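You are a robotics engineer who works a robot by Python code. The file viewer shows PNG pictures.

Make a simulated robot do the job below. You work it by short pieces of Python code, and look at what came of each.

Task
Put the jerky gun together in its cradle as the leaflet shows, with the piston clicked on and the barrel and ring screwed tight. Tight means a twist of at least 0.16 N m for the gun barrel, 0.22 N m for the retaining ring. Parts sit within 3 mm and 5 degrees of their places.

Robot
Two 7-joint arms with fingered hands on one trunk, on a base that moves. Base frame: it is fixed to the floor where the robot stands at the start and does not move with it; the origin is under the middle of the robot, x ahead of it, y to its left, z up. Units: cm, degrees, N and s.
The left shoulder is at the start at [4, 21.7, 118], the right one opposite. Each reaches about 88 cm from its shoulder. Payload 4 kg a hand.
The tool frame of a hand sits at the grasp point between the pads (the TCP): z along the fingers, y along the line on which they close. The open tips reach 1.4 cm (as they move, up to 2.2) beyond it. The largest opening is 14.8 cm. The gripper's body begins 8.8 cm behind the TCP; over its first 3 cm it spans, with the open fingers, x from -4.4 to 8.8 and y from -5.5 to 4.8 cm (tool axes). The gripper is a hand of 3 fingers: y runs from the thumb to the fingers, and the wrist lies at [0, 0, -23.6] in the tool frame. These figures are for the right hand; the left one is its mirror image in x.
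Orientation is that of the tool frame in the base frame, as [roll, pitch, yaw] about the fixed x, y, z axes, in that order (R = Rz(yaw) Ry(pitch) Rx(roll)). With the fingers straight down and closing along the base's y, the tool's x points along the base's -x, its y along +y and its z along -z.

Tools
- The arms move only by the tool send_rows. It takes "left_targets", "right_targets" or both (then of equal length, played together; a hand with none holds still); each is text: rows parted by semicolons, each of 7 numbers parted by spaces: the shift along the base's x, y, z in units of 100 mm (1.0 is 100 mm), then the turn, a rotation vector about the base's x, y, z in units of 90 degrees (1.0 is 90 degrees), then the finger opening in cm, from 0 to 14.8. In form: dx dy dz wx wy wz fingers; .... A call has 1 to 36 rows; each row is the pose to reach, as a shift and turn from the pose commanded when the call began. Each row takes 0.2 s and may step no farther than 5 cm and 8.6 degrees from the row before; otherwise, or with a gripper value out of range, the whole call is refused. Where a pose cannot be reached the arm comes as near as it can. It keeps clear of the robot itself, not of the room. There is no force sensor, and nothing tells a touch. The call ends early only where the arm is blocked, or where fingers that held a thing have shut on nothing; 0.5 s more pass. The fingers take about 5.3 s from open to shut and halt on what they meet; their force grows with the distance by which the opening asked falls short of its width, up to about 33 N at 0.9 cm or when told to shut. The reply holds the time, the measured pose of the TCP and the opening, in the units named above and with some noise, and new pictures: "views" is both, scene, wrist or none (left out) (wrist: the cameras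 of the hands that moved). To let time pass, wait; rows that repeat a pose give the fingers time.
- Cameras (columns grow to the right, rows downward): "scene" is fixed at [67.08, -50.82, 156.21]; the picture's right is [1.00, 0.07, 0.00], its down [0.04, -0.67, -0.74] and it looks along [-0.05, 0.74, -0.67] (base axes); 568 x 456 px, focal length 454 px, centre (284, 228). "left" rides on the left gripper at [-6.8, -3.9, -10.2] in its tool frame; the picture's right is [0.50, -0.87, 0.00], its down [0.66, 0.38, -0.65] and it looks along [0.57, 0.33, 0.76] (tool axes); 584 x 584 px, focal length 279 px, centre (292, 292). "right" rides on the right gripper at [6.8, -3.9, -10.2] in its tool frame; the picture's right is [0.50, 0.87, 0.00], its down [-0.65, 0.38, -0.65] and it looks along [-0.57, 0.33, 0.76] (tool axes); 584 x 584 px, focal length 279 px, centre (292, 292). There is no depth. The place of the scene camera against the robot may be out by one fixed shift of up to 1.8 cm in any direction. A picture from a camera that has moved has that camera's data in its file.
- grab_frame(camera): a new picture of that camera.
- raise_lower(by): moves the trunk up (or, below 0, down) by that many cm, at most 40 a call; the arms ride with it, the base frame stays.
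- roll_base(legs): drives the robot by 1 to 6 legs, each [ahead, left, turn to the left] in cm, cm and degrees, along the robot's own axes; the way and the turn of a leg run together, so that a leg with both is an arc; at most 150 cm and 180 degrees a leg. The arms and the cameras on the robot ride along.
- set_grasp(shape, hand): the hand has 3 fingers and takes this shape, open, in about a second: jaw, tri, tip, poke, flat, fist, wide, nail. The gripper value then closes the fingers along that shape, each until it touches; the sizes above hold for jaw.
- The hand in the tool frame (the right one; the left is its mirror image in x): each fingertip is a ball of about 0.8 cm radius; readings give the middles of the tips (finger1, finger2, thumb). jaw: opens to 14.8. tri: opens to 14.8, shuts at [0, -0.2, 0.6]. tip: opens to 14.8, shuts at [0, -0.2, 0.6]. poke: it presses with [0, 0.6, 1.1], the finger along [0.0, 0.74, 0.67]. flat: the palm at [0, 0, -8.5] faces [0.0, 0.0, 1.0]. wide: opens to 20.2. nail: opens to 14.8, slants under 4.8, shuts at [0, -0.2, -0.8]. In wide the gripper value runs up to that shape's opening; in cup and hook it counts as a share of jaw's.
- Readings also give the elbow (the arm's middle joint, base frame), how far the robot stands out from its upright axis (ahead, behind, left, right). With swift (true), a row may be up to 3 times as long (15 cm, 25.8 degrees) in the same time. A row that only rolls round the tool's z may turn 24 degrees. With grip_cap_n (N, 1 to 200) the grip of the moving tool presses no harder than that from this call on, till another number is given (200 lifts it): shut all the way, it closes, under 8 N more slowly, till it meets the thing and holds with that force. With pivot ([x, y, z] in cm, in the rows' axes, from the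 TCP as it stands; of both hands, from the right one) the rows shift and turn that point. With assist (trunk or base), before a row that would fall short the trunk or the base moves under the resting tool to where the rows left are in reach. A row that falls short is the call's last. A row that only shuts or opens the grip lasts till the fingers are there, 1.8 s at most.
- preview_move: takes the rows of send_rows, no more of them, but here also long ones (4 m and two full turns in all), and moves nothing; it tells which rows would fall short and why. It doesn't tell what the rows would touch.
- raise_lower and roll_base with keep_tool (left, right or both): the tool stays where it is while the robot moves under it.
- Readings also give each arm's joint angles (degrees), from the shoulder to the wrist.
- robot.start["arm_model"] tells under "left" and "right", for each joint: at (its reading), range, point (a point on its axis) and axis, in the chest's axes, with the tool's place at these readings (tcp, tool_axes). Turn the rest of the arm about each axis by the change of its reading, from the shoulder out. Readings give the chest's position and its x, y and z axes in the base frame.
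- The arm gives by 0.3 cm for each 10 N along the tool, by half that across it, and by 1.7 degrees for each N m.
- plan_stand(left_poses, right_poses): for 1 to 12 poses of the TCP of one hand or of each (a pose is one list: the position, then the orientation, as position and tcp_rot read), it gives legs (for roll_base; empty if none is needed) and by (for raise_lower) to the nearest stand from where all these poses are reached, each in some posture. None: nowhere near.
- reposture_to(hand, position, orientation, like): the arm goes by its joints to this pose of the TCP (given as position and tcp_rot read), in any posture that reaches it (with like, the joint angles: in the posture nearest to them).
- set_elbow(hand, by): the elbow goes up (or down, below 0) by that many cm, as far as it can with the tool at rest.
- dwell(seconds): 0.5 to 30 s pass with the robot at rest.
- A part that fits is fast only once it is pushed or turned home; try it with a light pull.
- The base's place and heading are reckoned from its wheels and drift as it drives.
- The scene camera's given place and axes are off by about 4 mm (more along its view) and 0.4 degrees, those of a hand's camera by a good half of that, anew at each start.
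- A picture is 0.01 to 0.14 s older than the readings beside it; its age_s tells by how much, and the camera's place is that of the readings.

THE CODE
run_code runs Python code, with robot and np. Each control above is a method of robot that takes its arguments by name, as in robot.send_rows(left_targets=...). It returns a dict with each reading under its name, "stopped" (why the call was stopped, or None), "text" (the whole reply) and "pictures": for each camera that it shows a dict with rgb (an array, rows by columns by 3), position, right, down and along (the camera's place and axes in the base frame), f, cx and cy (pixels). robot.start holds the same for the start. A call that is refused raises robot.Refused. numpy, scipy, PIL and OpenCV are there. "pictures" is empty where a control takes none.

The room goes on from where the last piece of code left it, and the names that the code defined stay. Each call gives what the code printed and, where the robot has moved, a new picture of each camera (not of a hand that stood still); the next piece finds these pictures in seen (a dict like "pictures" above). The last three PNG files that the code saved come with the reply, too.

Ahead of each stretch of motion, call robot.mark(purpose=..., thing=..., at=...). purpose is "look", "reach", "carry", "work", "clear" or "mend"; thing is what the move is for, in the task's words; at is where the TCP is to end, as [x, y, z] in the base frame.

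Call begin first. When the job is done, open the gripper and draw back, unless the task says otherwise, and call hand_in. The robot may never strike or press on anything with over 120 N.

Request:
begin()

```text
The code runs in /workdir/runs/start0.
clock: 0.0
left_position: [30.93, 46.97, 109.93]
left_tcp_rot: [-179.8, -0.1, 180.0]
left_width: 14.79
left_shape: jaw
left_fingertips: [[-7.17, 4.07, 0.59], [7.13, 4.06, 0.6], [-0.02, -8.15, 0.62]]
left_joint angles: [12.2, 111.2, 0.3, 116.4, -102.5, 112.4, -102.2]
left_elbow: [4.08, 55.85, 131.33]
right_position: [38.11, 4.82, 117.25]
right_tcp_rot: [-180.0, -0.2, 179.9]
right_width: 14.78
right_shape: jaw
right_fingertips: [[7.14, 4.15, 0.63], [-7.08, 4.03, 0.56], [0.03, -8.23, 0.64]]
right_joint angles: [115.3, 6.1, -78.0, 94.8, -107.9, 126.4, 139.4]
right_elbow: [36.82, -22.53, 134.06]
trunk travel left (down, up): [-35.0, 15.5]
robot x, y, heading: [0.01, 0.18, -0.2]
stands out: [46.3, 27.6, 63.6, 28.4]
chest position: [0.38, 0.25, 117.84]
chest axes: [[1.0, 0.0, -0.0033], [0.0, 1.0, -0.0022], [0.0033, 0.0022, 1.0]]
at 0 s; pictures: scene, right, left
```

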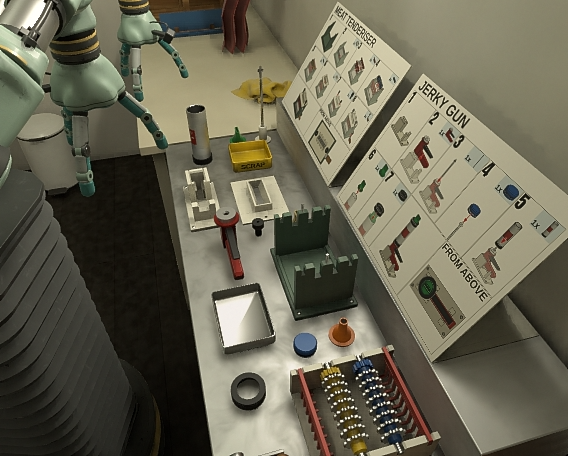

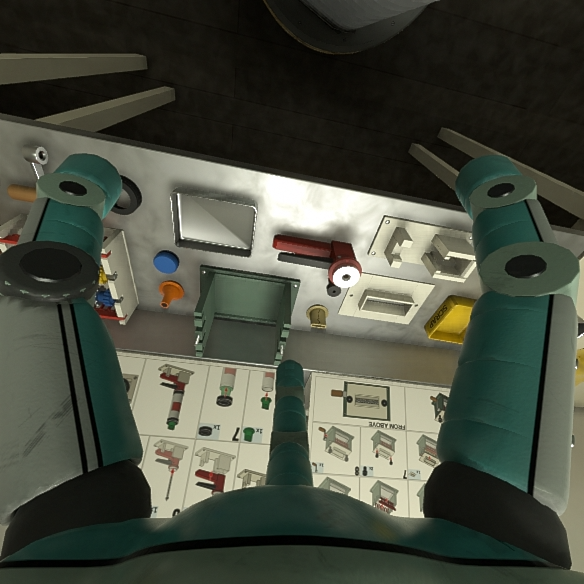

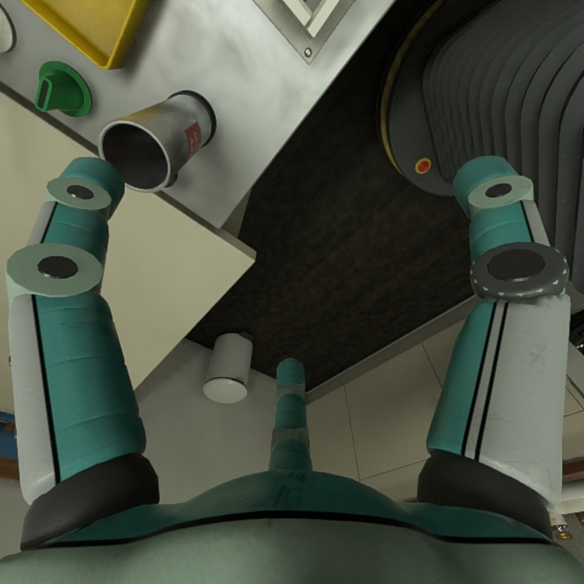

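```python
from PIL import Image
import cv2, json
S=robot.start
print(S.keys())
for k,p in S['pictures'].items():
    print(k,{a:(b if a!='rgb' else b.shape) for a,b in p.items()})
print(S['arm_model'])
def crop(p,box,s,name):
    im=Image.fromarray(p['rgb'] if isinstance(p,dict) else p).crop(box)
    im=im.resize((int(im.width*s),int(im.height*s)),Image.BICUBIC); im.save(name); return im
crop(S['pictures']['scene'],(330,60,568,370),4,'a.png')
crop(S['pictures']['scene'],(160,50,380,300),4.5,'b.png')
crop(S['pictures']['right'],(100,340,480,530),3.5,'c.png')
```

```text
dict_keys(['stopped', 'text', 'clock', 'left_position', 'left_tcp_rot', 'left_width', 'left_shape', 'left_fingertips', 'left_joint angles', 'left_elbow', 'right_position', 'right_tcp_rot', 'right_width', 'right_shape', 'right_fingertips', 'right_joint angles', 'right_elbow', 'trunk travel left (down, up)', 'robot x, y, heading', 'stands out', 'chest position', 'chest axes', 'pictures', 'arm_model'])
scene {'position': array([ 67.08, -50.82, 156.21]), 'right': array([0.9977, 0.0672, 0.    ]), 'down': array([ 0.045 , -0.6687, -0.7421]), 'along': array([-0.0499,  0.7404, -0.6703]), 'f': 453.7, 'cx': 284.0, 'cy': 228.0, 'age_s': 0.074, 'rgb': (456, 568, 3)}
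right {'position': array([ 31.39,   0.96, 127.51]), 'right': array([-0.4988,  0.8667,  0.0019]), 'down': array([0.6572, 0.3767, 0.6528]), 'along': array([ 0.5651,  0.3269, -0.7575]), 'f': 279.1, 'cx': 292.0, 'cy': 292.0, 'age_s': 0.023, 'rgb': (584, 584, 3)}
left {'position': array([ 37.65,  43.04, 119.98]), 'right': array([-0.5002, -0.8659,  0.001 ]), 'down': array([-0.6543,  0.3787,  0.6546]), 'along': array([-0.5673,  0.3267, -0.756 ]), 'f': 279.1, 'cx': 292.0, 'cy': 292.0, 'age_s': 0.028, 'rgb': (584, 584, 3)}
{'left': {'at': [12.2, 111.16, 0.31, 116.36, -102.49, 112.39, -102.16], 'range': [[-66.0, 170.0], [-23.0, 147.0], [-147.0, 147.0], [2.0, 144.0], [-164.0, 164.0], [-164.0, 164.0], [-172.0, 172.0]], 'point': [[3.61, 14.38, 0.13], [3.61, 21.4, 0.14], [2.76, 31.61, 4.03], [3.71, 55.42, 13.75], [12.88, 54.23, 15.35], [30.04, 46.38, 16.09], [30.07, 46.4, 10.59]], 'axis': [[0.0, -1.0, -0.0022], [0.9767, -0.0005, 0.2146], [0.0775, -0.9318, -0.3546], [0.2055, 0.363, -0.9089], [-0.9086, 0.4158, -0.0393], [-0.1855, 0.845, 0.5017], [-0.0057, -0.003, 1.0]], 'slides': [False, False, False, False, False, False, False], 'tcp': [30.18, 46.45, -7.47], 'tool_axes': [[-1.0, -0.0003, -0.0057], [-0.0004, 1.0, 0.003], [0.0057, 0.003, -1.0]]}, 'right': {'at': [115.31, 6.1, -77.97, 94.76, -107.91, 126.41, 139.4], 'range': [[-66.0, 170.0], [-23.0, 147.0], [-147.0, 147.0], [2.0, 144.0], [-164.0, 164.0], [-164.0, 164.0], [-172.0, 172.0]], 'point': [[3.61, -14.9, 0.06], [3.61, -21.91, 0.05], [13.44, -23.09, 4.73], [36.4, -22.91, 16.38], [38.46, -14.3, 19.49], [37.13, 4.17, 23.24], [37.16, 4.19, 17.74]], 'axis': [[0.0, -1.0, -0.0022], [0.4305, 0.002, -0.9026], [0.8975, -0.1072, 0.4279], [-0.4411, -0.2092, 0.8728], [-0.0704, 0.9775, 0.1987], [-0.6549, 0.5663, -0.5004], [0.004, 0.0042, -1.0]],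 'slides': [False, False, False, False, False, False, False], 'tcp': [37.23, 4.27, -0.33], 'tool_axes': [[-1.0, 0.001, -0.004], [0.0009, 1.0, 0.0042], [0.004, 0.0042, -1.0]]}}
at 0 s; pictures: a.png, b.png, c.png
```

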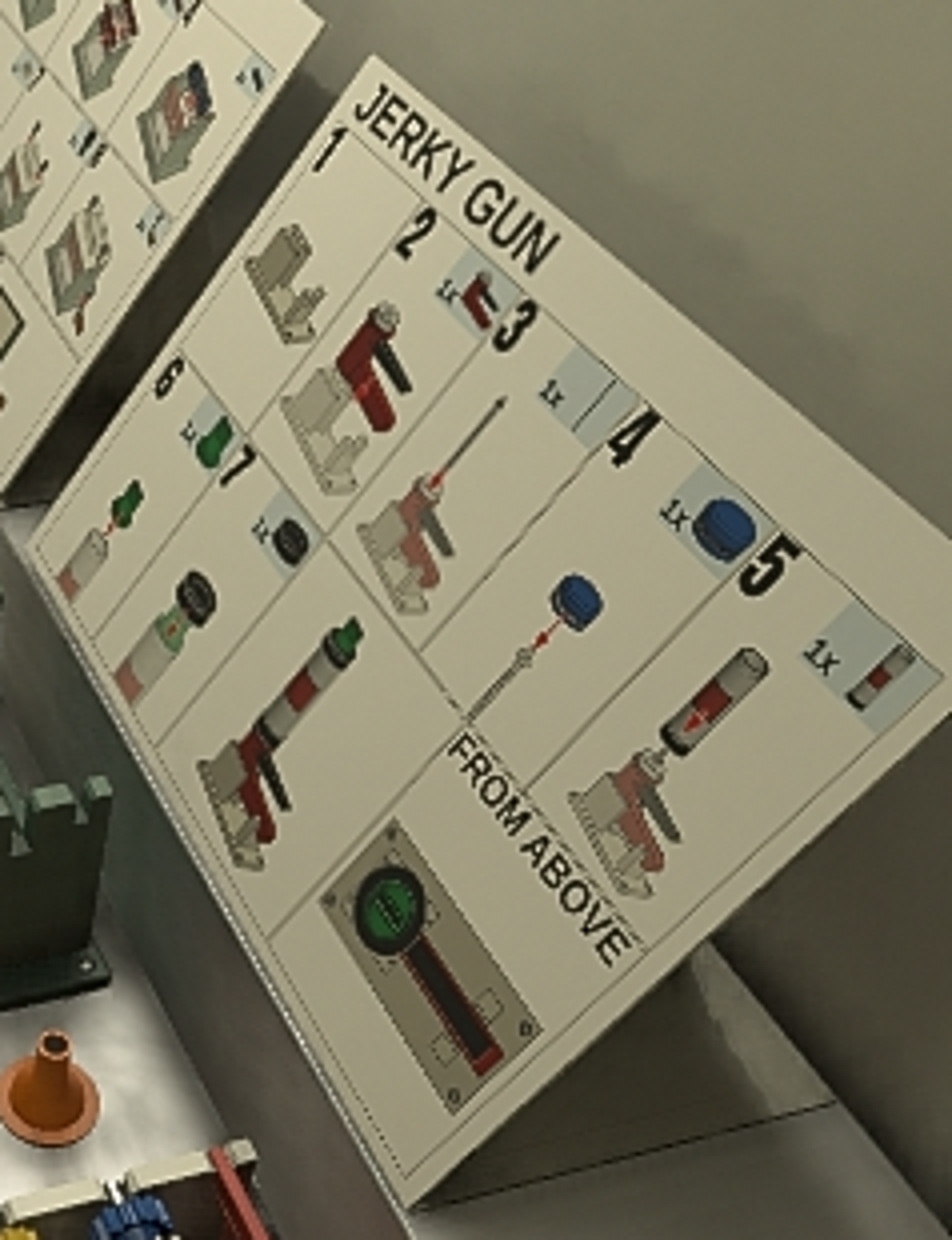

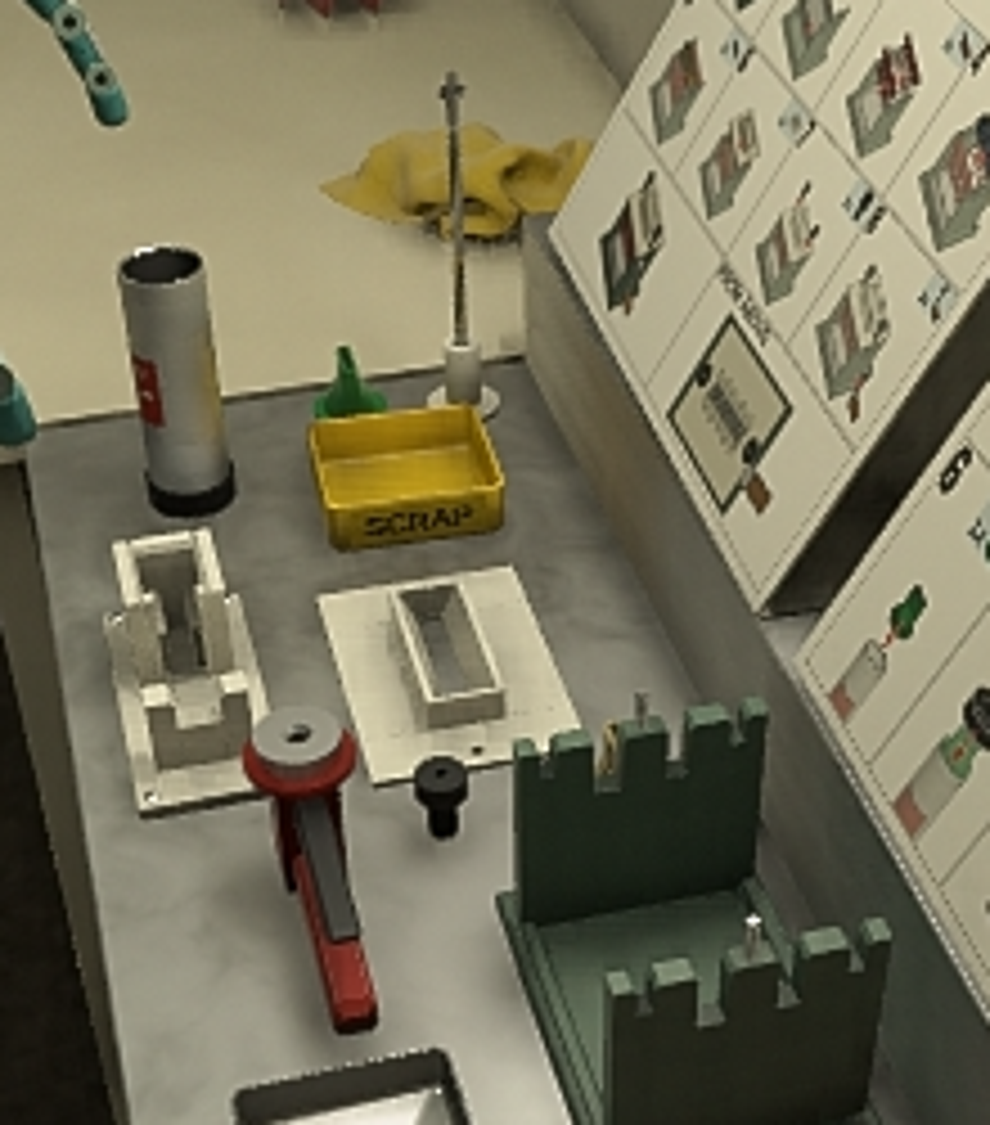

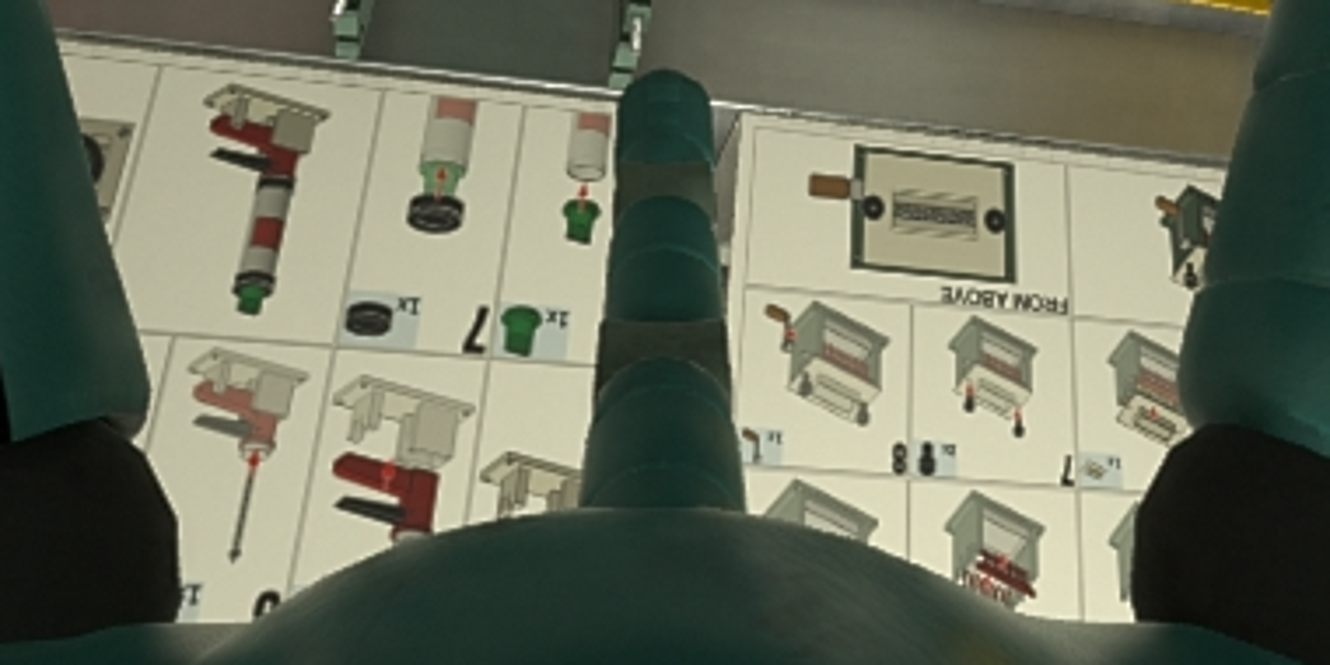

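```python
def grab(cam,n=1):
    ps=[]
    for i in range(n):
        r=robot.grab_frame(camera=cam)
        ps.append(r['pictures'][cam])
    p=dict(ps[-1]); p['rgb']=np.clip(np.mean([q['rgb'].astype(float) for q in ps],0)+.5,0,255).astype(np.uint8)
    for k in ['position','right','down','along']:
        p[k]=np.mean([q[k] for q in ps],0)
    return p
r=robot.grab_frame(camera='scene'); print(r['text'])
P0={c:grab(c,12) for c in ['scene','left','right']}
src=np.float32([[424,74],[566,230],[434,361],[336,196]])
W,H=1400,1100
M=cv2.getPerspectiveTransform(src,np.float32([[0,0],[W,0],[W,H],[0,H]]))
Image.fromarray(cv2.warpPerspective(P0['scene']['rgb'],M,(W,H),flags=cv2.INTER_CUBIC)).save('a.png')
crop(P0['right'],(255,190,495,350),5,'b.png')
crop(P0['left'],(0,0,300,260),4,'c.png')
print(robot.grab_frame(camera='scene').keys())
```

```text
taken
dict_keys(['stopped', 'text', 'taken', 'pictures'])
at 0 s; pictures: a.png, b.png, c.png
```

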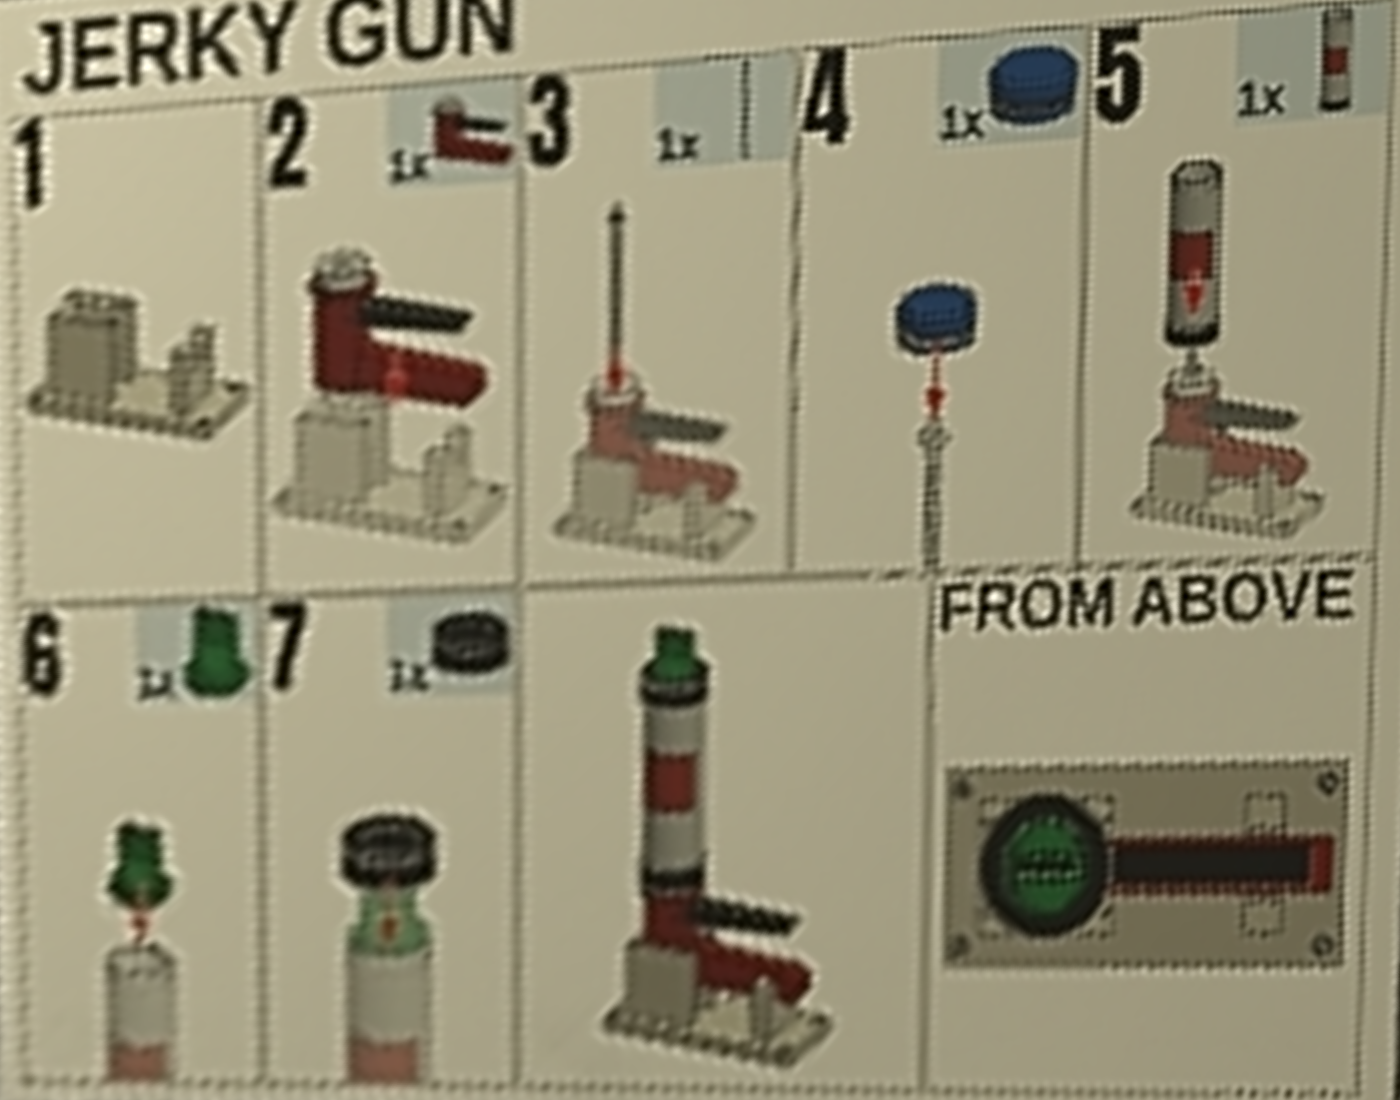

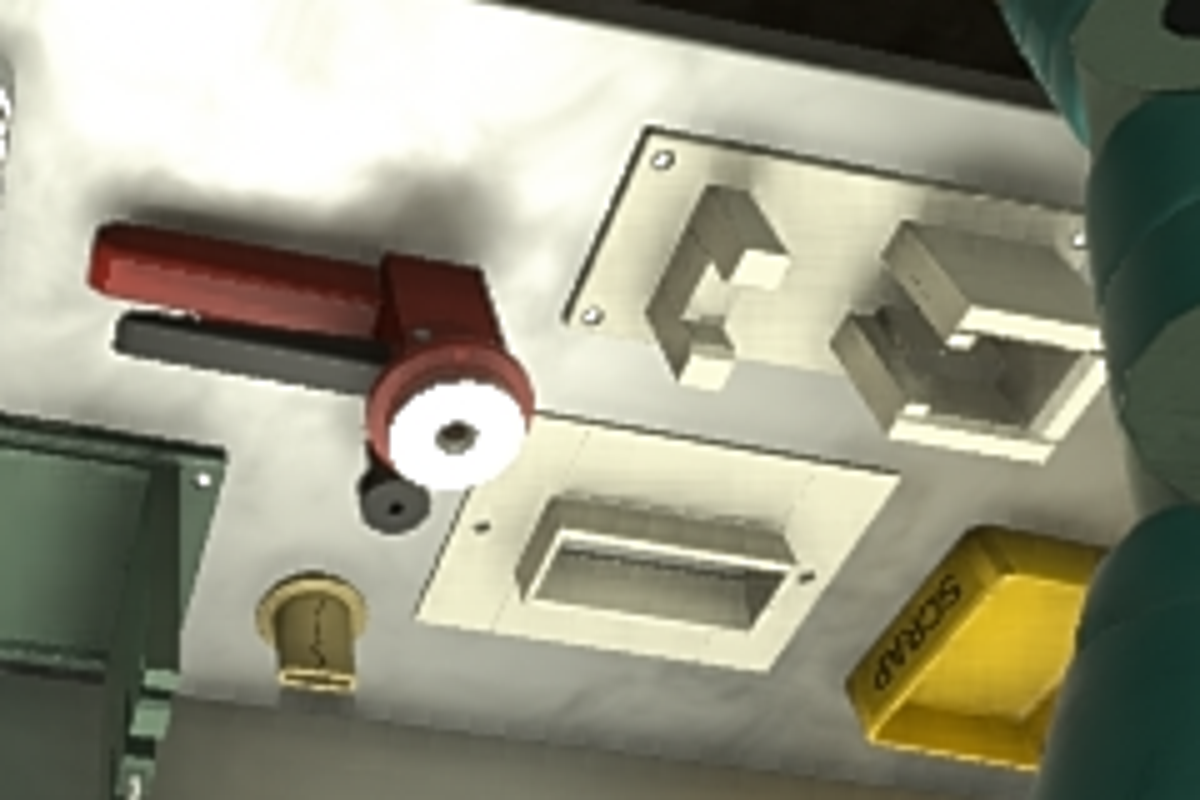

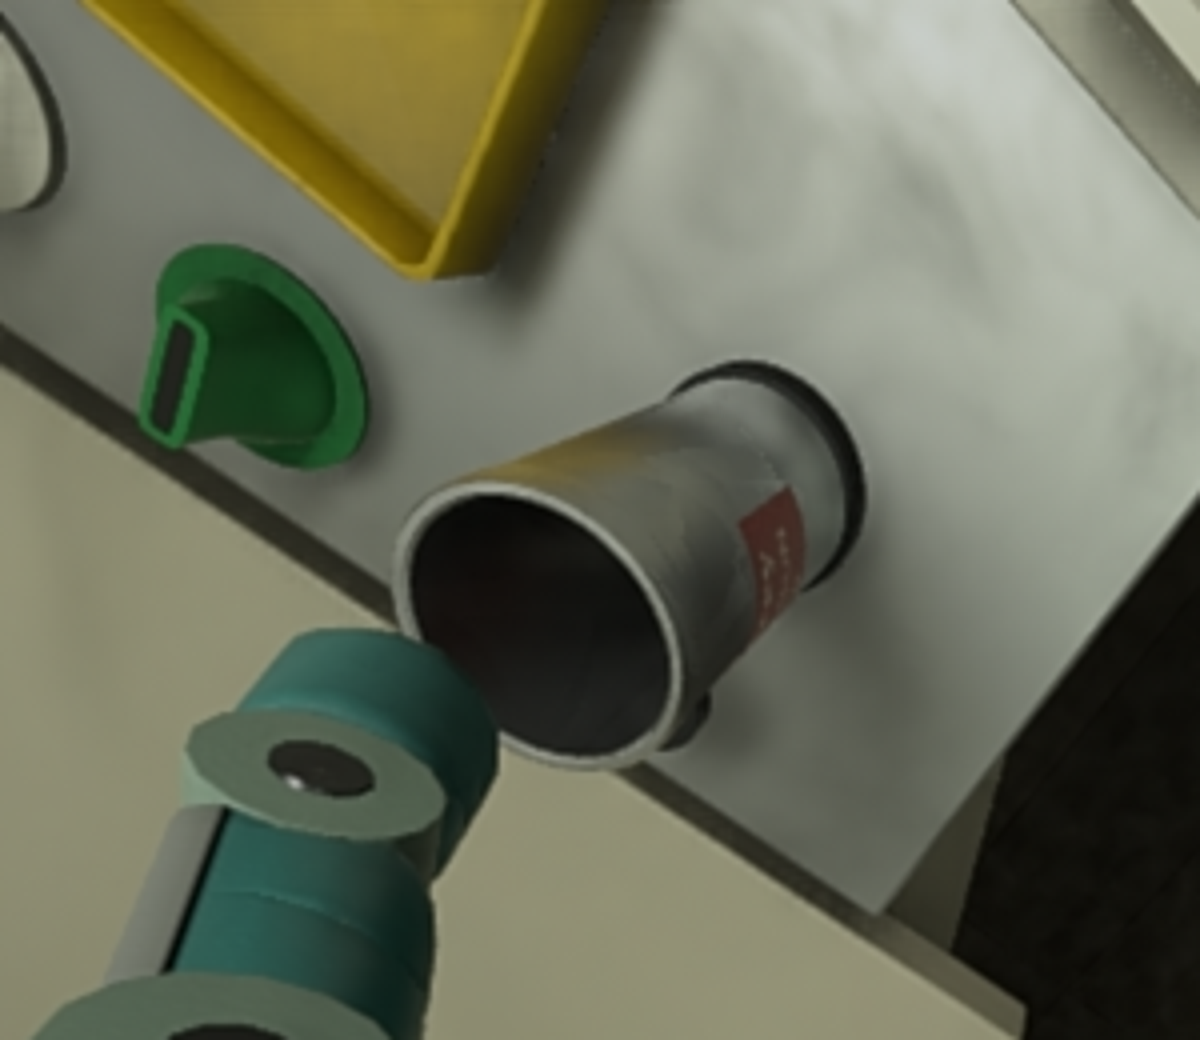

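```python
from scipy.spatial.transform import Rotation as Rot
from PIL import ImageDraw
np.set_printoptions(precision=2,suppress=True,linewidth=150)
def ray(p,u,v):
    d=p['along']+p['right']*(u-p['cx'])/p['f']+p['down']*(v-p['cy'])/p['f']
    return np.array(p['position']),d/np.linalg.norm(d)
def onz(p,u,v,z):
    o,d=ray(p,u,v); return o+d*(z-o[2])/d[2]
def proj(p,X):
    X=np.asarray(X,float)-p['position']; z=X@p['along']
    return np.stack([p['cx']+p['f']*(X@p['right'])/z,p['cy']+p['f']*(X@p['down'])/z],-1)
def tri(*obs):
    A=np.zeros((3,3));b=np.zeros(3);rs=[ray(*o) for o in obs]
    for o,d in rs:
        M=np.eye(3)-np.outer(d,d);A+=M;b+=M@o
    X=np.linalg.solve(A,b)
    return X,np.array([np.linalg.norm(np.cross(X-o,d)) for o,d in rs])
def gcrop(p,box,s,name,step=10,pts=None,lines=None):
    im=Image.fromarray(p['rgb']).crop(box); im=im.resize((int(im.width*s),int(im.height*s)),Image.BICUBIC)
    d=ImageDraw.Draw(im)
    if step:
      for u in range((box[0]//step+1)*step,box[2],step):
        x=(u-box[0])*s; d.line([x,0,x,8],fill=(255,255,0)); d.text((x+2,8),str(u),fill=(255,0,255))
        for v in range((box[1]//step+1)*step,box[3],step):
            y=(v-box[1])*s; d.ellipse([x-1,y-1,x+1,y+1],fill=(0,255,255))
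      for v in range((box[1]//step+1)*step,box[3],step):
        y=(v-box[1])*s; d.line([0,y,8,y],fill=(255,255,0)); d.text((10,y-5),str(v),fill=(255,0,255))
    for X in (pts if pts is not None else []):
        u,v=proj(p,X); x=(u-box[0])*s;y=(v-box[1])*s; d.line([x-5,y,x+5,y],fill=(255,0,0)); d.line([x,y-5,x,y+5],fill=(255,0,0))
    for L in (lines or []):
        uv=(proj(p,np.array(L))-box[:2])*s; d.line([tuple(a) for a in uv],fill=(0,255,0))
    im.save(name)
gcrop(P0['scene'],(175,155,290,290),9,'a.png')
gcrop(P0['right'],(355,205,490,305),9,'b.png')
gcrop(P0['scene'],(175,55,290,180),9,'c.png')
```

```text
at 0 s; pictures: a.png, b.png, c.png
```

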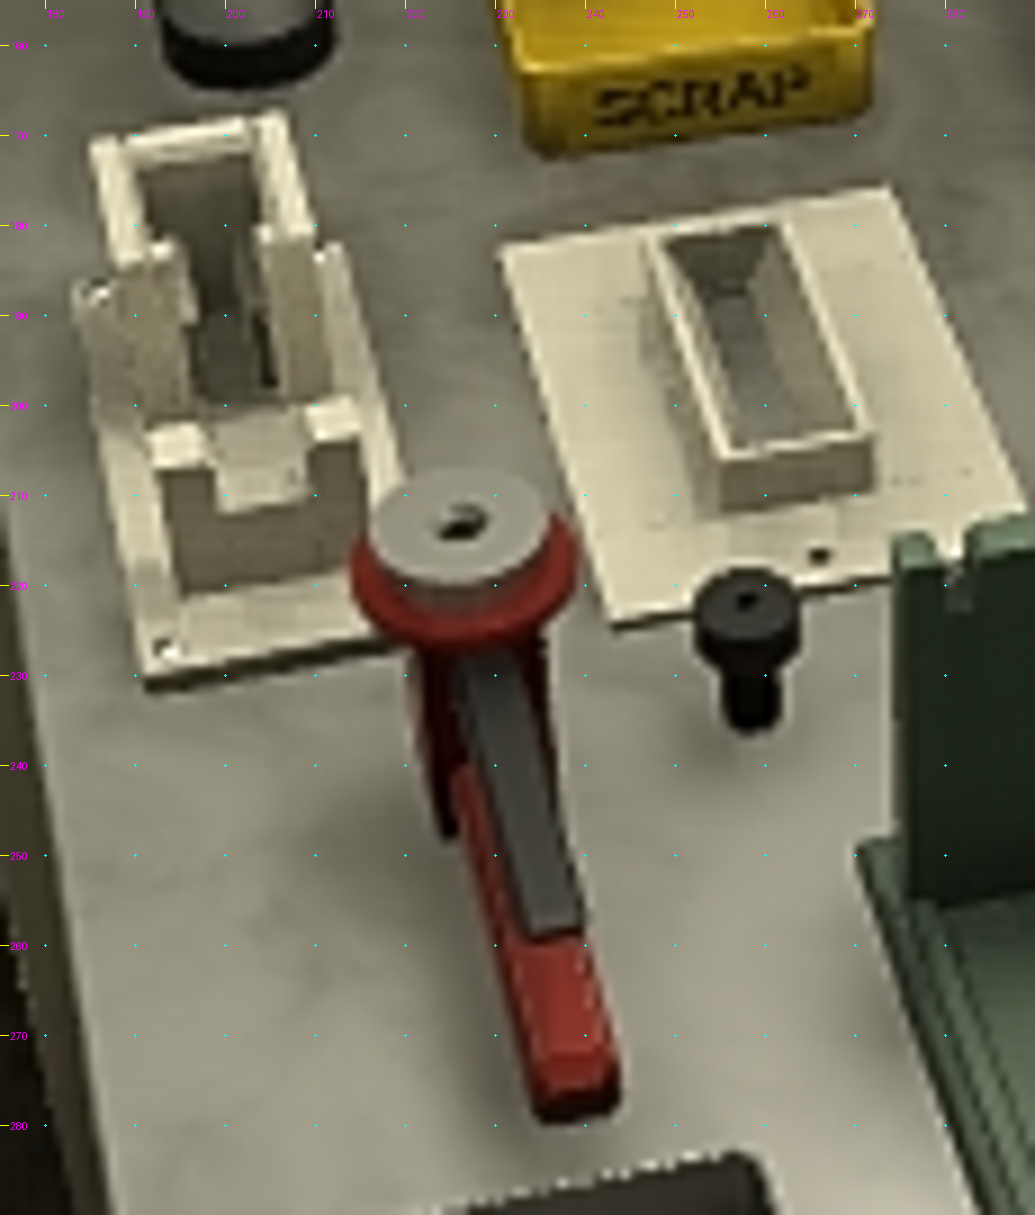

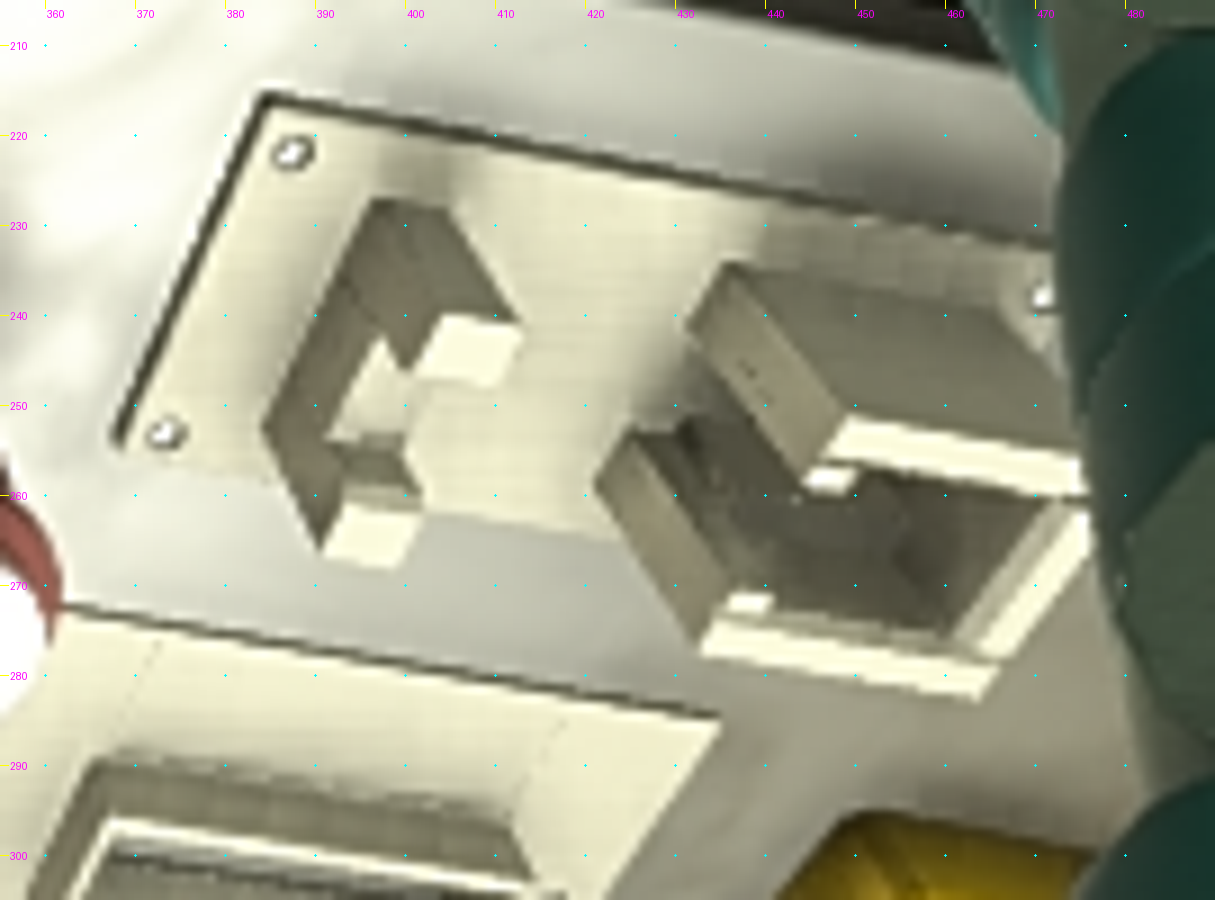

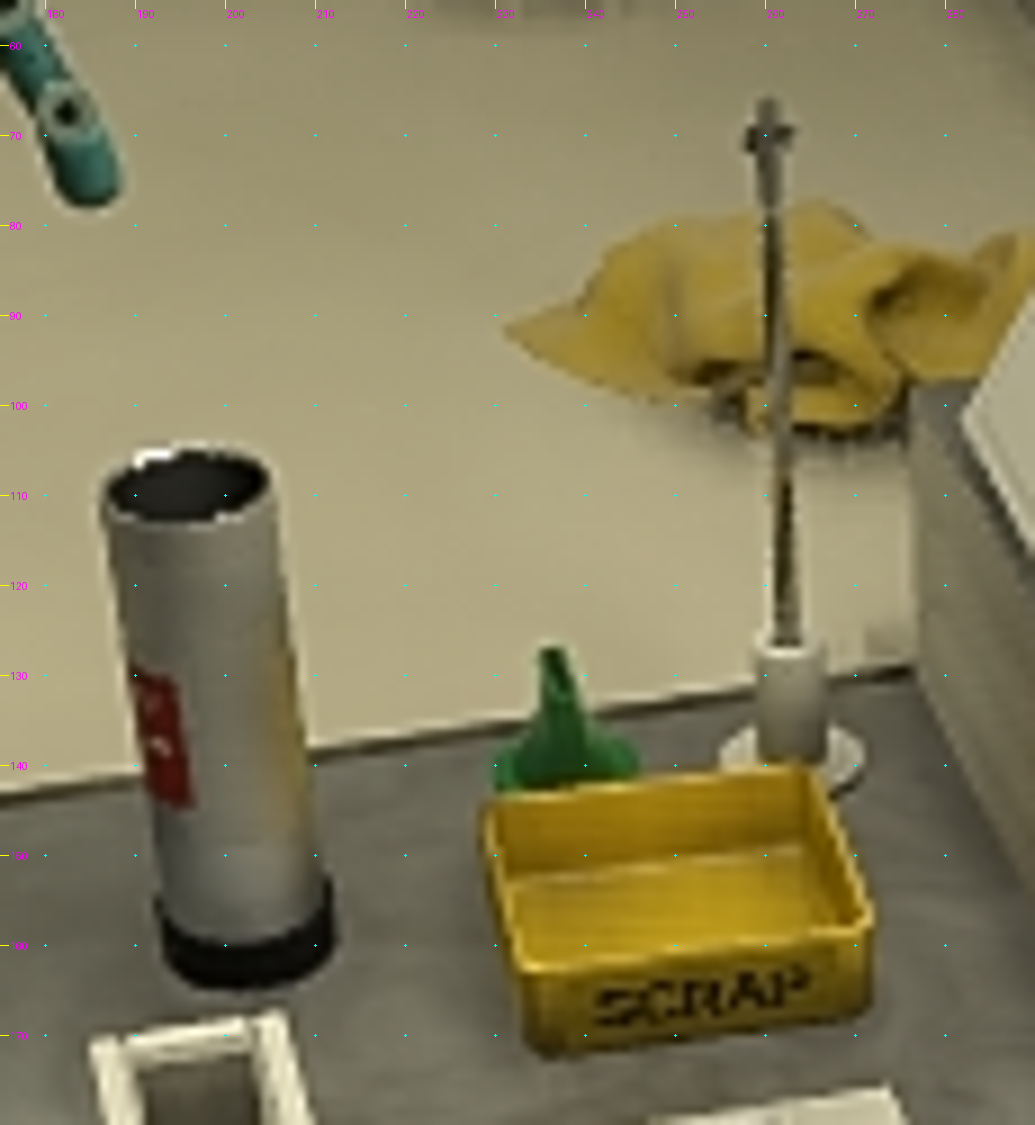

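```python
sc,rc,lc=P0['scene'],P0['right'],P0['left']
def A(x,y): return (175+x/9,155+y/9)
def B(x,y): return (355+x/9,205+y/9)
def C(x,y): return (175+x/9,55+y/9)
def Rr(x,y): return (255+x/5,190+y/5)
def Ll(x,y): return (x/4,y/4)
pairs={'screw near':(A(166,648),B(292,153)),'screw far':(A(97,296),B(1044,297)),'plate corner':(A(145,678),B(270,105)),
'lid corner':(A(498,249),B(720,720)),'lid hole':(A(820,555),Rr(482,527)),'head hole':(A(462,523),Rr(456,436)),'knob':(A(747,600),Rr(395,508)),
'post corner':(A(157,470),B(443,313)),'wall corner':(A(115,264),B(848,416)),'lid corner2':(A(888,187),Rr(768,668))}
for k,(a,b) in pairs.items(): print(k,*tri((sc,*a),(rc,*b)))
pl={'barrel top':(C(188,488),Ll(540,625)),'noz top':(C(551,655),Ll(175,376)),'tray corner':(C(484,800),Ll(425,272)),'screw far':(A(97,296),(308,52))}
for k,(a,b) in pl.items(): print(k,*tri((sc,*a),(lc,*b)))
print(tri((rc,*B(1044,297)),(lc,308,52)))
def pose(r,h): return np.array(r[h+'_position']),Rot.from_euler('xyz',r[h+'_tcp_rot'],degrees=True)
def tips(r,h):
    p,R=pose(r,h); return p+R.apply(np.array(r[h+'_fingertips']))
gcrop(sc,(60,40,210,210),7,'a.png',pts=list(tips(S,'left'))+list(tips(S,'right')))
gcrop(lc,(250,0,370,80),9,'b.png')
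gcrop(rc,(60,150,270,330),6,'c.png')
```

```text
screw near [41.43 24.04 87.43] [0.06 0.06]
screw far [36.72 37.19 88.23] [0.16 0.16]
plate corner [41.02 23.28 87.08] [0.05 0.05]
lid corner [47.   41.44 86.94] [0.39 0.39]
lid hole [57.3  29.65 86.33] [0.3 0.3]
head hole [49.88 21.28 94.12] [0.27 0.27]
knob [56.11 24.12 89.56] [0.29 0.29]
post corner [41.35 25.8  91.66] [0.16 0.16]
wall corner [39.11 31.86 93.26] [0.28 0.28]
lid corner2 [57.72 45.73 86.39] [0.5 0.5]
barrel top [ 37.86  53.83 101.19] [0.4 0.4]
noz top [45.8  62.77 90.91] [0.02 0.02]
tray corner [44.52 57.43 88.97] [0.17 0.17]
screw far [36.09 41.54 85.2 ] [0.72 0.72]
(array([37.02, 41.64, 83.24]), array([0.3, 0.3]))
at 0 s; pictures: a.png, b.png, c.png
```

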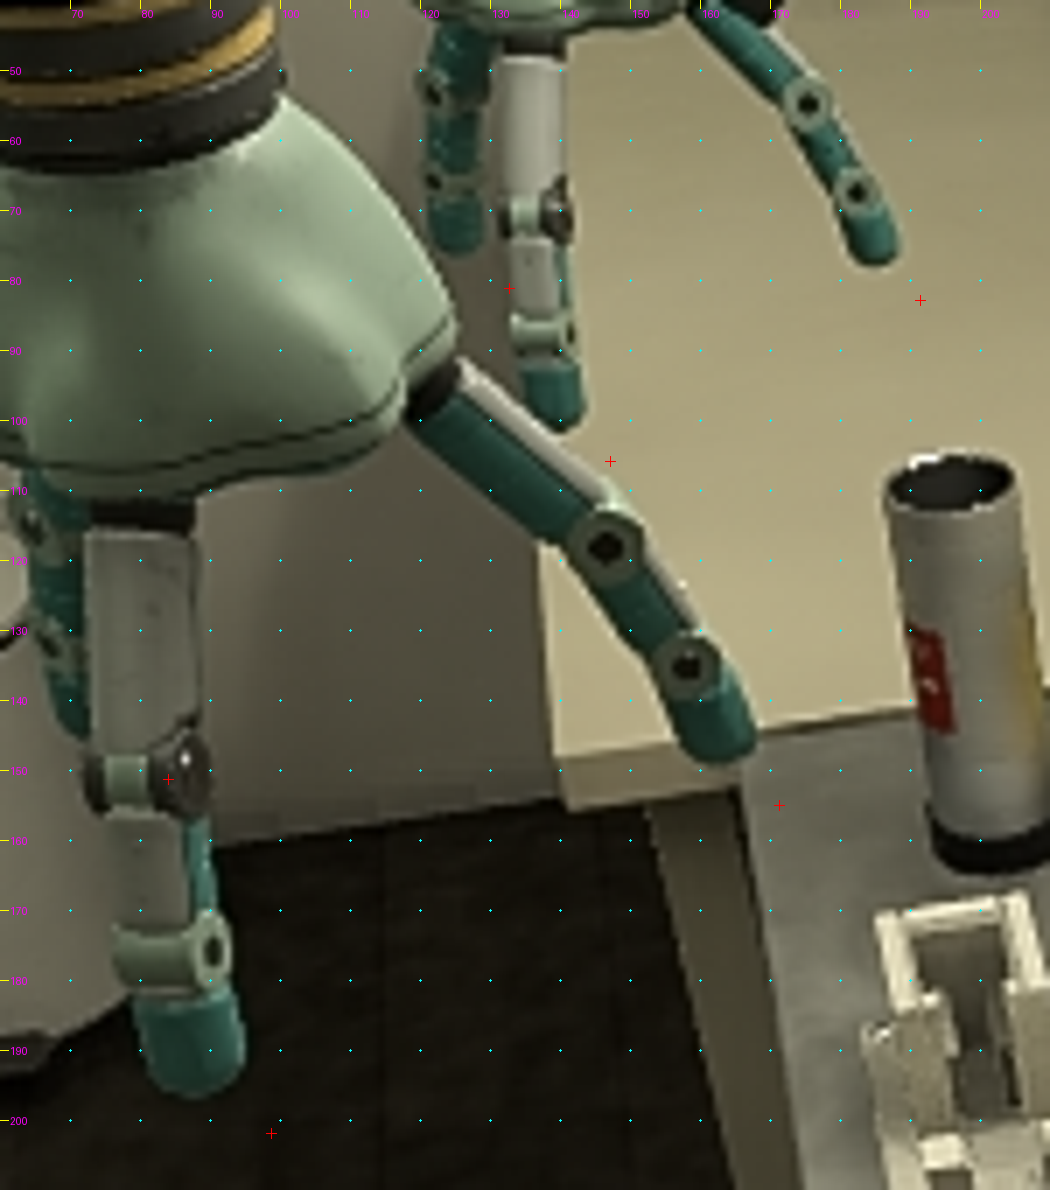

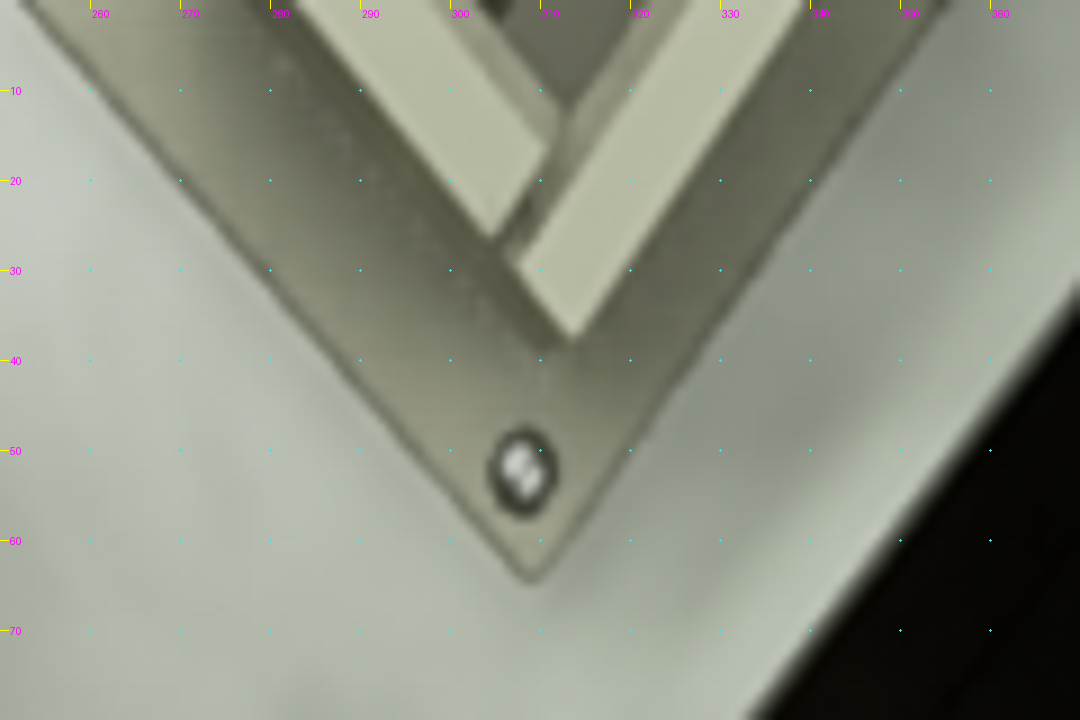

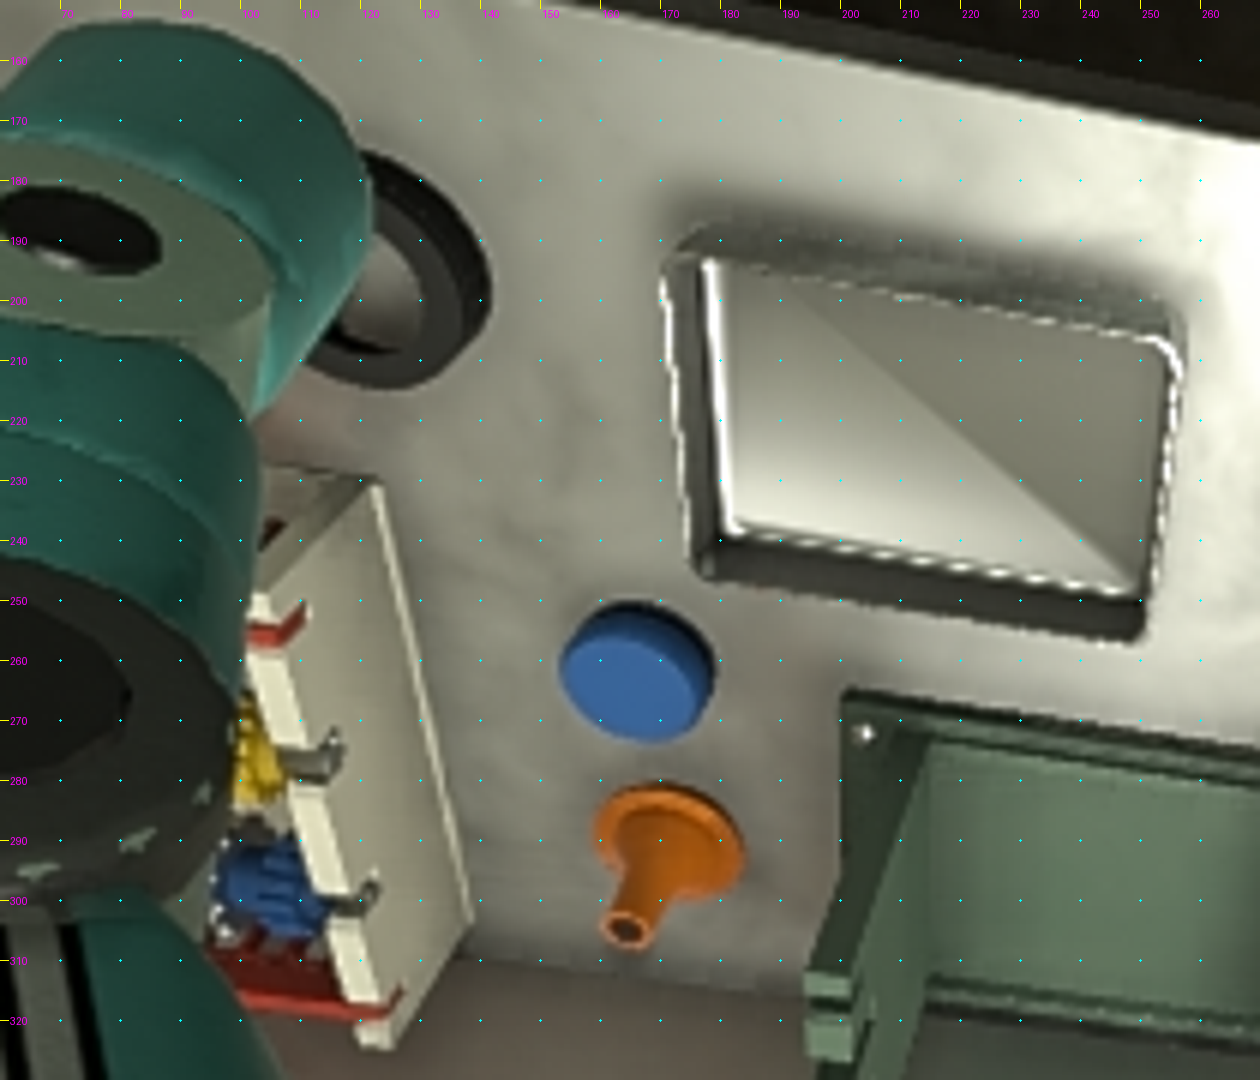

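```python
from scipy.optimize import least_squares
CAL={k:np.zeros(6) for k in ['scene','left','right']}
def corr(p,cam,cal=None):
    c=(cal or CAL)[cam]; q=dict(p)
    M=np.stack([p['right'],p['down'],p['along']],1)
    U,_,Vt=np.linalg.svd(M); M=U@Vt
    q['position']=p['position']+M@c[:3]
    M2=M@Rot.from_rotvec(np.radians(c[3:])).as_matrix()
    q['right'],q['down'],q['along']=M2.T
    return q
VIEWS={'s0':(P0['scene'],'scene'),'r0':(P0['right'],'right'),'l0':(P0['left'],'left')}
def V(n): return corr(*VIEWS[n])
OBS={}  # name -> {view:(u,v)}
for k,(a,b) in pairs.items(): OBS[k]={'s0':a,'r0':b}
for k,(a,b) in pl.items(): OBS.setdefault(k,{}).update({'s0':a,'l0':b})
OBS['screw far']['l0']=(250+522/9,472/9)
OBS['wall far corner']={'s0':A(90,143),'l0':(250+573/9,340/9)}
OBS['plate far corner']={'s0':A(72,285),'l0':(250+531/9,585/9)}
OBS['piston top']={'s0':(305,342),'r0':(60+632/6,150+688/6)}
OBS['orange top']={'s0':(330+55/4,60+1043/4),'r0':(60+627/6,150+930/6)}
def D(x,y): return (60+x/7,40+y/7)
tl,tr=tips(S,'left'),tips(S,'right')
KNOWN=[('s0',tl[0],D(870,238)),('s0',tl[1],D(456,228)),('s0',tl[2],D(553,402)),('s0',tr[1],D(715,722)),('s0',tr[2],D(192,1045))]
SAMEZ=[['screw near','screw far'],['plate corner','plate far corner'],['lid corner','lid corner2','lid hole'],['wall corner','wall far corner']]
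PTS={}
def bundle(verbose=True,sig=0.6):
    names=[k for k in OBS if len(OBS[k])>1]
    X0=[tri(*[(V(v),*uv) for v,uv in OBS[k].items()])[0] for k in names]
    cams=['scene','left','right']
    pri=np.array([1.2]*3+[.3]*3+([.15,.15,.25]+[.17]*3)*2)
    def f(x,det=False):
        cal={c:x[6*i:6*i+6] for i,c in enumerate(cams)}
        vs={n:corr(p,c,cal) for n,(p,c) in VIEWS.items() if n in used}
        X=dict(zip(names,x[18:].reshape(-1,3))); res=[x[:18]/pri]; d={}
        for k in names:
            for v,uv in OBS[k].items():
                e=proj(vs[v],X[k])-uv; res.append(e/sig); d.setdefault(k,[]).append((v,np.round(e,1).tolist()))
        for v,Y,uv in KNOWN:
            e=proj(vs[v],Y)-uv; res.append(e/0.9); d.setdefault('known',[]).append((v,np.round(e,1).tolist()))
        for g in SAMEZ:
            g=[a for a in g if a in X]
            for a in g[1:]: res.append([(X[a][2]-X[g[0]][2])/0.03])
        if det: return X,d
        return np.concatenate(res)
    used={v for k in names for v in OBS[k]}|{k[0] for k in KNOWN}
    x0=np.concatenate([CAL[c] for c in cams]+X0)
    s=least_squares(f,x0,loss='soft_l1',f_scale=2)
    for i,c in enumerate(cams): CAL[c]=s.x[6*i:6*i+6]
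    X,d=f(s.x,True); PTS.update(X)
    print(CAL)
    if verbose:
        for k in X: print(k,X[k],d[k])
        print(d['known'])
bundle()
```

```text
{'scene': array([ 0.87,  1.68,  0.57, -0.05,  0.35,  0.07]), 'left': array([ 0.01, -0.04, -0.18,  0.07, -0.02, -0.02]), 'right': array([ 0.06, -0.15, -0.09,  0.19,  0.1 , -0.11])}
screw near [42.08 26.41 82.99] [('s0', [0.2, 0.2]), ('r0', [0.1, -0.1])]
screw far [36.86 41.59 82.99] [('s0', [0.2, -0.5]), ('r0', [0.1, -0.3]), ('l0', [0.0, -0.1])]
plate corner [41.62 25.44 82.86] [('s0', [-0.2, -0.0]), ('r0', [-0.1, 0.2])]
lid corner [47.93 44.93 82.66] [('s0', [-0.1, -0.2]), ('r0', [-0.1, 0.0])]
lid hole [58.78 31.68 82.66] [('s0', [0.3, 0.0]), ('r0', [0.1, -0.2])]
head hole [51.05 22.85 90.84] [('s0', [0.0, -0.0]), ('r0', [-0.0, -0.0])]
knob [57.5  25.66 86.3 ] [('s0', [0.0, -0.1]), ('r0', [-0.0, -0.1])]
post corner [41.99 28.36 87.49] [('s0', [0.0, -0.0]), ('r0', [-0.0, -0.0])]
wall corner [39.54 35.4  88.71] [('s0', [0.1, 0.0]), ('r0', [0.0, -0.1])]
lid corner2 [59.18 48.78 82.66] [('s0', [-0.1, -0.1]), ('r0', [-0.1, 0.1])]
barrel top [38.47 55.97 97.86] [('s0', [0.3, -0.1]), ('l0', [0.1, 0.0])]
noz top [46.97 65.11 87.43] [('s0', [-0.2, 0.2]), ('l0', [-0.1, -0.0])]
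tray corner [45.62 59.01 85.74] [('s0', [-0.1, 0.1]), ('l0', [-0.0, -0.0])]
wall far corner [37.58 40.96 88.71] [('s0', [0.1, -0.1]), ('l0', [0.0, 0.0])]
plate far corner [35.93 41.97 82.86] [('s0', [-0.1, 0.2]), ('l0', [-0.1, -0.0])]
piston top [69.08 -4.43 84.43] [('s0', [-0.1, 0.1]), ('r0', [0.0, 0.1])]
orange top [75.84 -1.81 87.82] [('s0', [-0.0, 0.0]), ('r0', [0.0, 0.1])]
[('s0', [-0.0, 0.6]), ('s0', [-0.2, 0.2]), ('s0', [0.2, -0.4]), ('s0', [-0.4, 0.2]), ('s0', [-0.0, -0.0])]
at 0 s; pictures: none, as the robot has not moved
```

```python
sc,rc,lc=V('s0'),V('r0'),V('l0')
e1=PTS['screw far']-PTS['screw near']; e1[2]=0; e1/=np.linalg.norm(e1); e2=np.array([e1[1],-e1[0],0]); print(e1,np.degrees(np.arctan2(e1[1],e1[0])))
s3=onz(rc,*B(166,433),82.99); O=(s3+PTS['screw near'])/2; O[2]=0
def cf(X): X=np.asarray(X)-O; return np.array([X@e2,X@e1,X[2]])
def fc(a,b,z): return O+a*e2+b*e1+np.array([0,0,z])
print(O,cf(s3),cf(PTS['screw near']),cf(PTS['screw far']))
for n,(x,y) in dict(w1=(848,416),w2=(826,455),w3=(715,619),w4=(698,655),w5=(978,700),w6=(1001,667),t1=(815,466),t2=(855,470),t3=(842,494),t4=(802,487),t5=(735,590),t6=(774,596),t7=(765,615),t8=(725,610),b1=(972,652),b2=(1003,657),b3=(1075,510)).items():
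    print(n,cf(onz(rc,*B(x,y),88.71)))
for n,(x,y) in dict(p1=(443,313),p2=(521,323),p3=(492,387),p4=(412,374),p5=(346,502),p6=(421,512),p7=(395,571),p8=(320,560)).items():
    print(n,cf(onz(rc,*B(x,y),87.49)))
for n,(x,y) in dict(a=(573,340),b=(515,266),c=(492,238),d=(549,148),e=(690,0),f=(800,0),g=(300,0),h=(433,0)).items():
    print('L',n,cf(onz(lc,250+x/9,y/9,88.71)))
gcrop(rc,(265,225,370,300),12,'a.png')
gcrop(sc,(205,200,255,285),13,'b.png')
gcrop(sc,(178,162,228,235),15,'c.png')
```

```text
[-0.32  0.95  0.  ] 108.95425789332747
[45.13 27.46  0.  ] [ 3.23  0.   82.99] [-3.23 -0.   82.99] [-3.23 16.05 82.99]
w1 [-2.69  9.33 88.71]
w2 [-1.85  9.4  88.71]
w3 [ 1.97  9.34 88.71]
w4 [ 2.83  9.47 88.71]
w5 [ 2.81 15.49 88.71]
w6 [ 1.97 15.45 88.71]
t1 [-1.6   9.33 88.71]
t2 [-1.66 10.1  88.71]
t3 [-1.13 10.16 88.71]
t4 [-1.13  9.34 88.71]
t5 [ 1.26  9.36 88.71]
t6 [ 1.25 10.17 88.71]
t7 [ 1.7  10.24 88.71]
t8 [ 1.73  9.42 88.71]
b1 [ 1.75 14.68 88.71]
b2 [ 1.74 15.34 88.71]
b3 [-1.64 14.62 88.71]
p1 [-2.67  1.87 87.49]
p2 [-2.75  3.35 87.49]
p3 [-1.4   3.46 87.49]
p4 [-1.38  1.88 87.49]
p5 [ 1.51  1.89 87.49]
p6 [ 1.45  3.41 87.49]
p7 [ 2.84  3.52 87.49]
p8 [ 2.87  1.97 87.49]
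L a [-2.75 15.22 88.71]
L b [-2.01 15.21 88.71]
L c [-1.72 15.21 88.71]
L d [-1.71 14.45 88.71]
L e [-2.   12.98 88.71]
L f [-2.72 12.36 88.71]
L g [ 0.55 15.2  88.71]
L h [-0.32 14.45 88.71]
at 0 s; pictures: a.png, b.png, c.png
```

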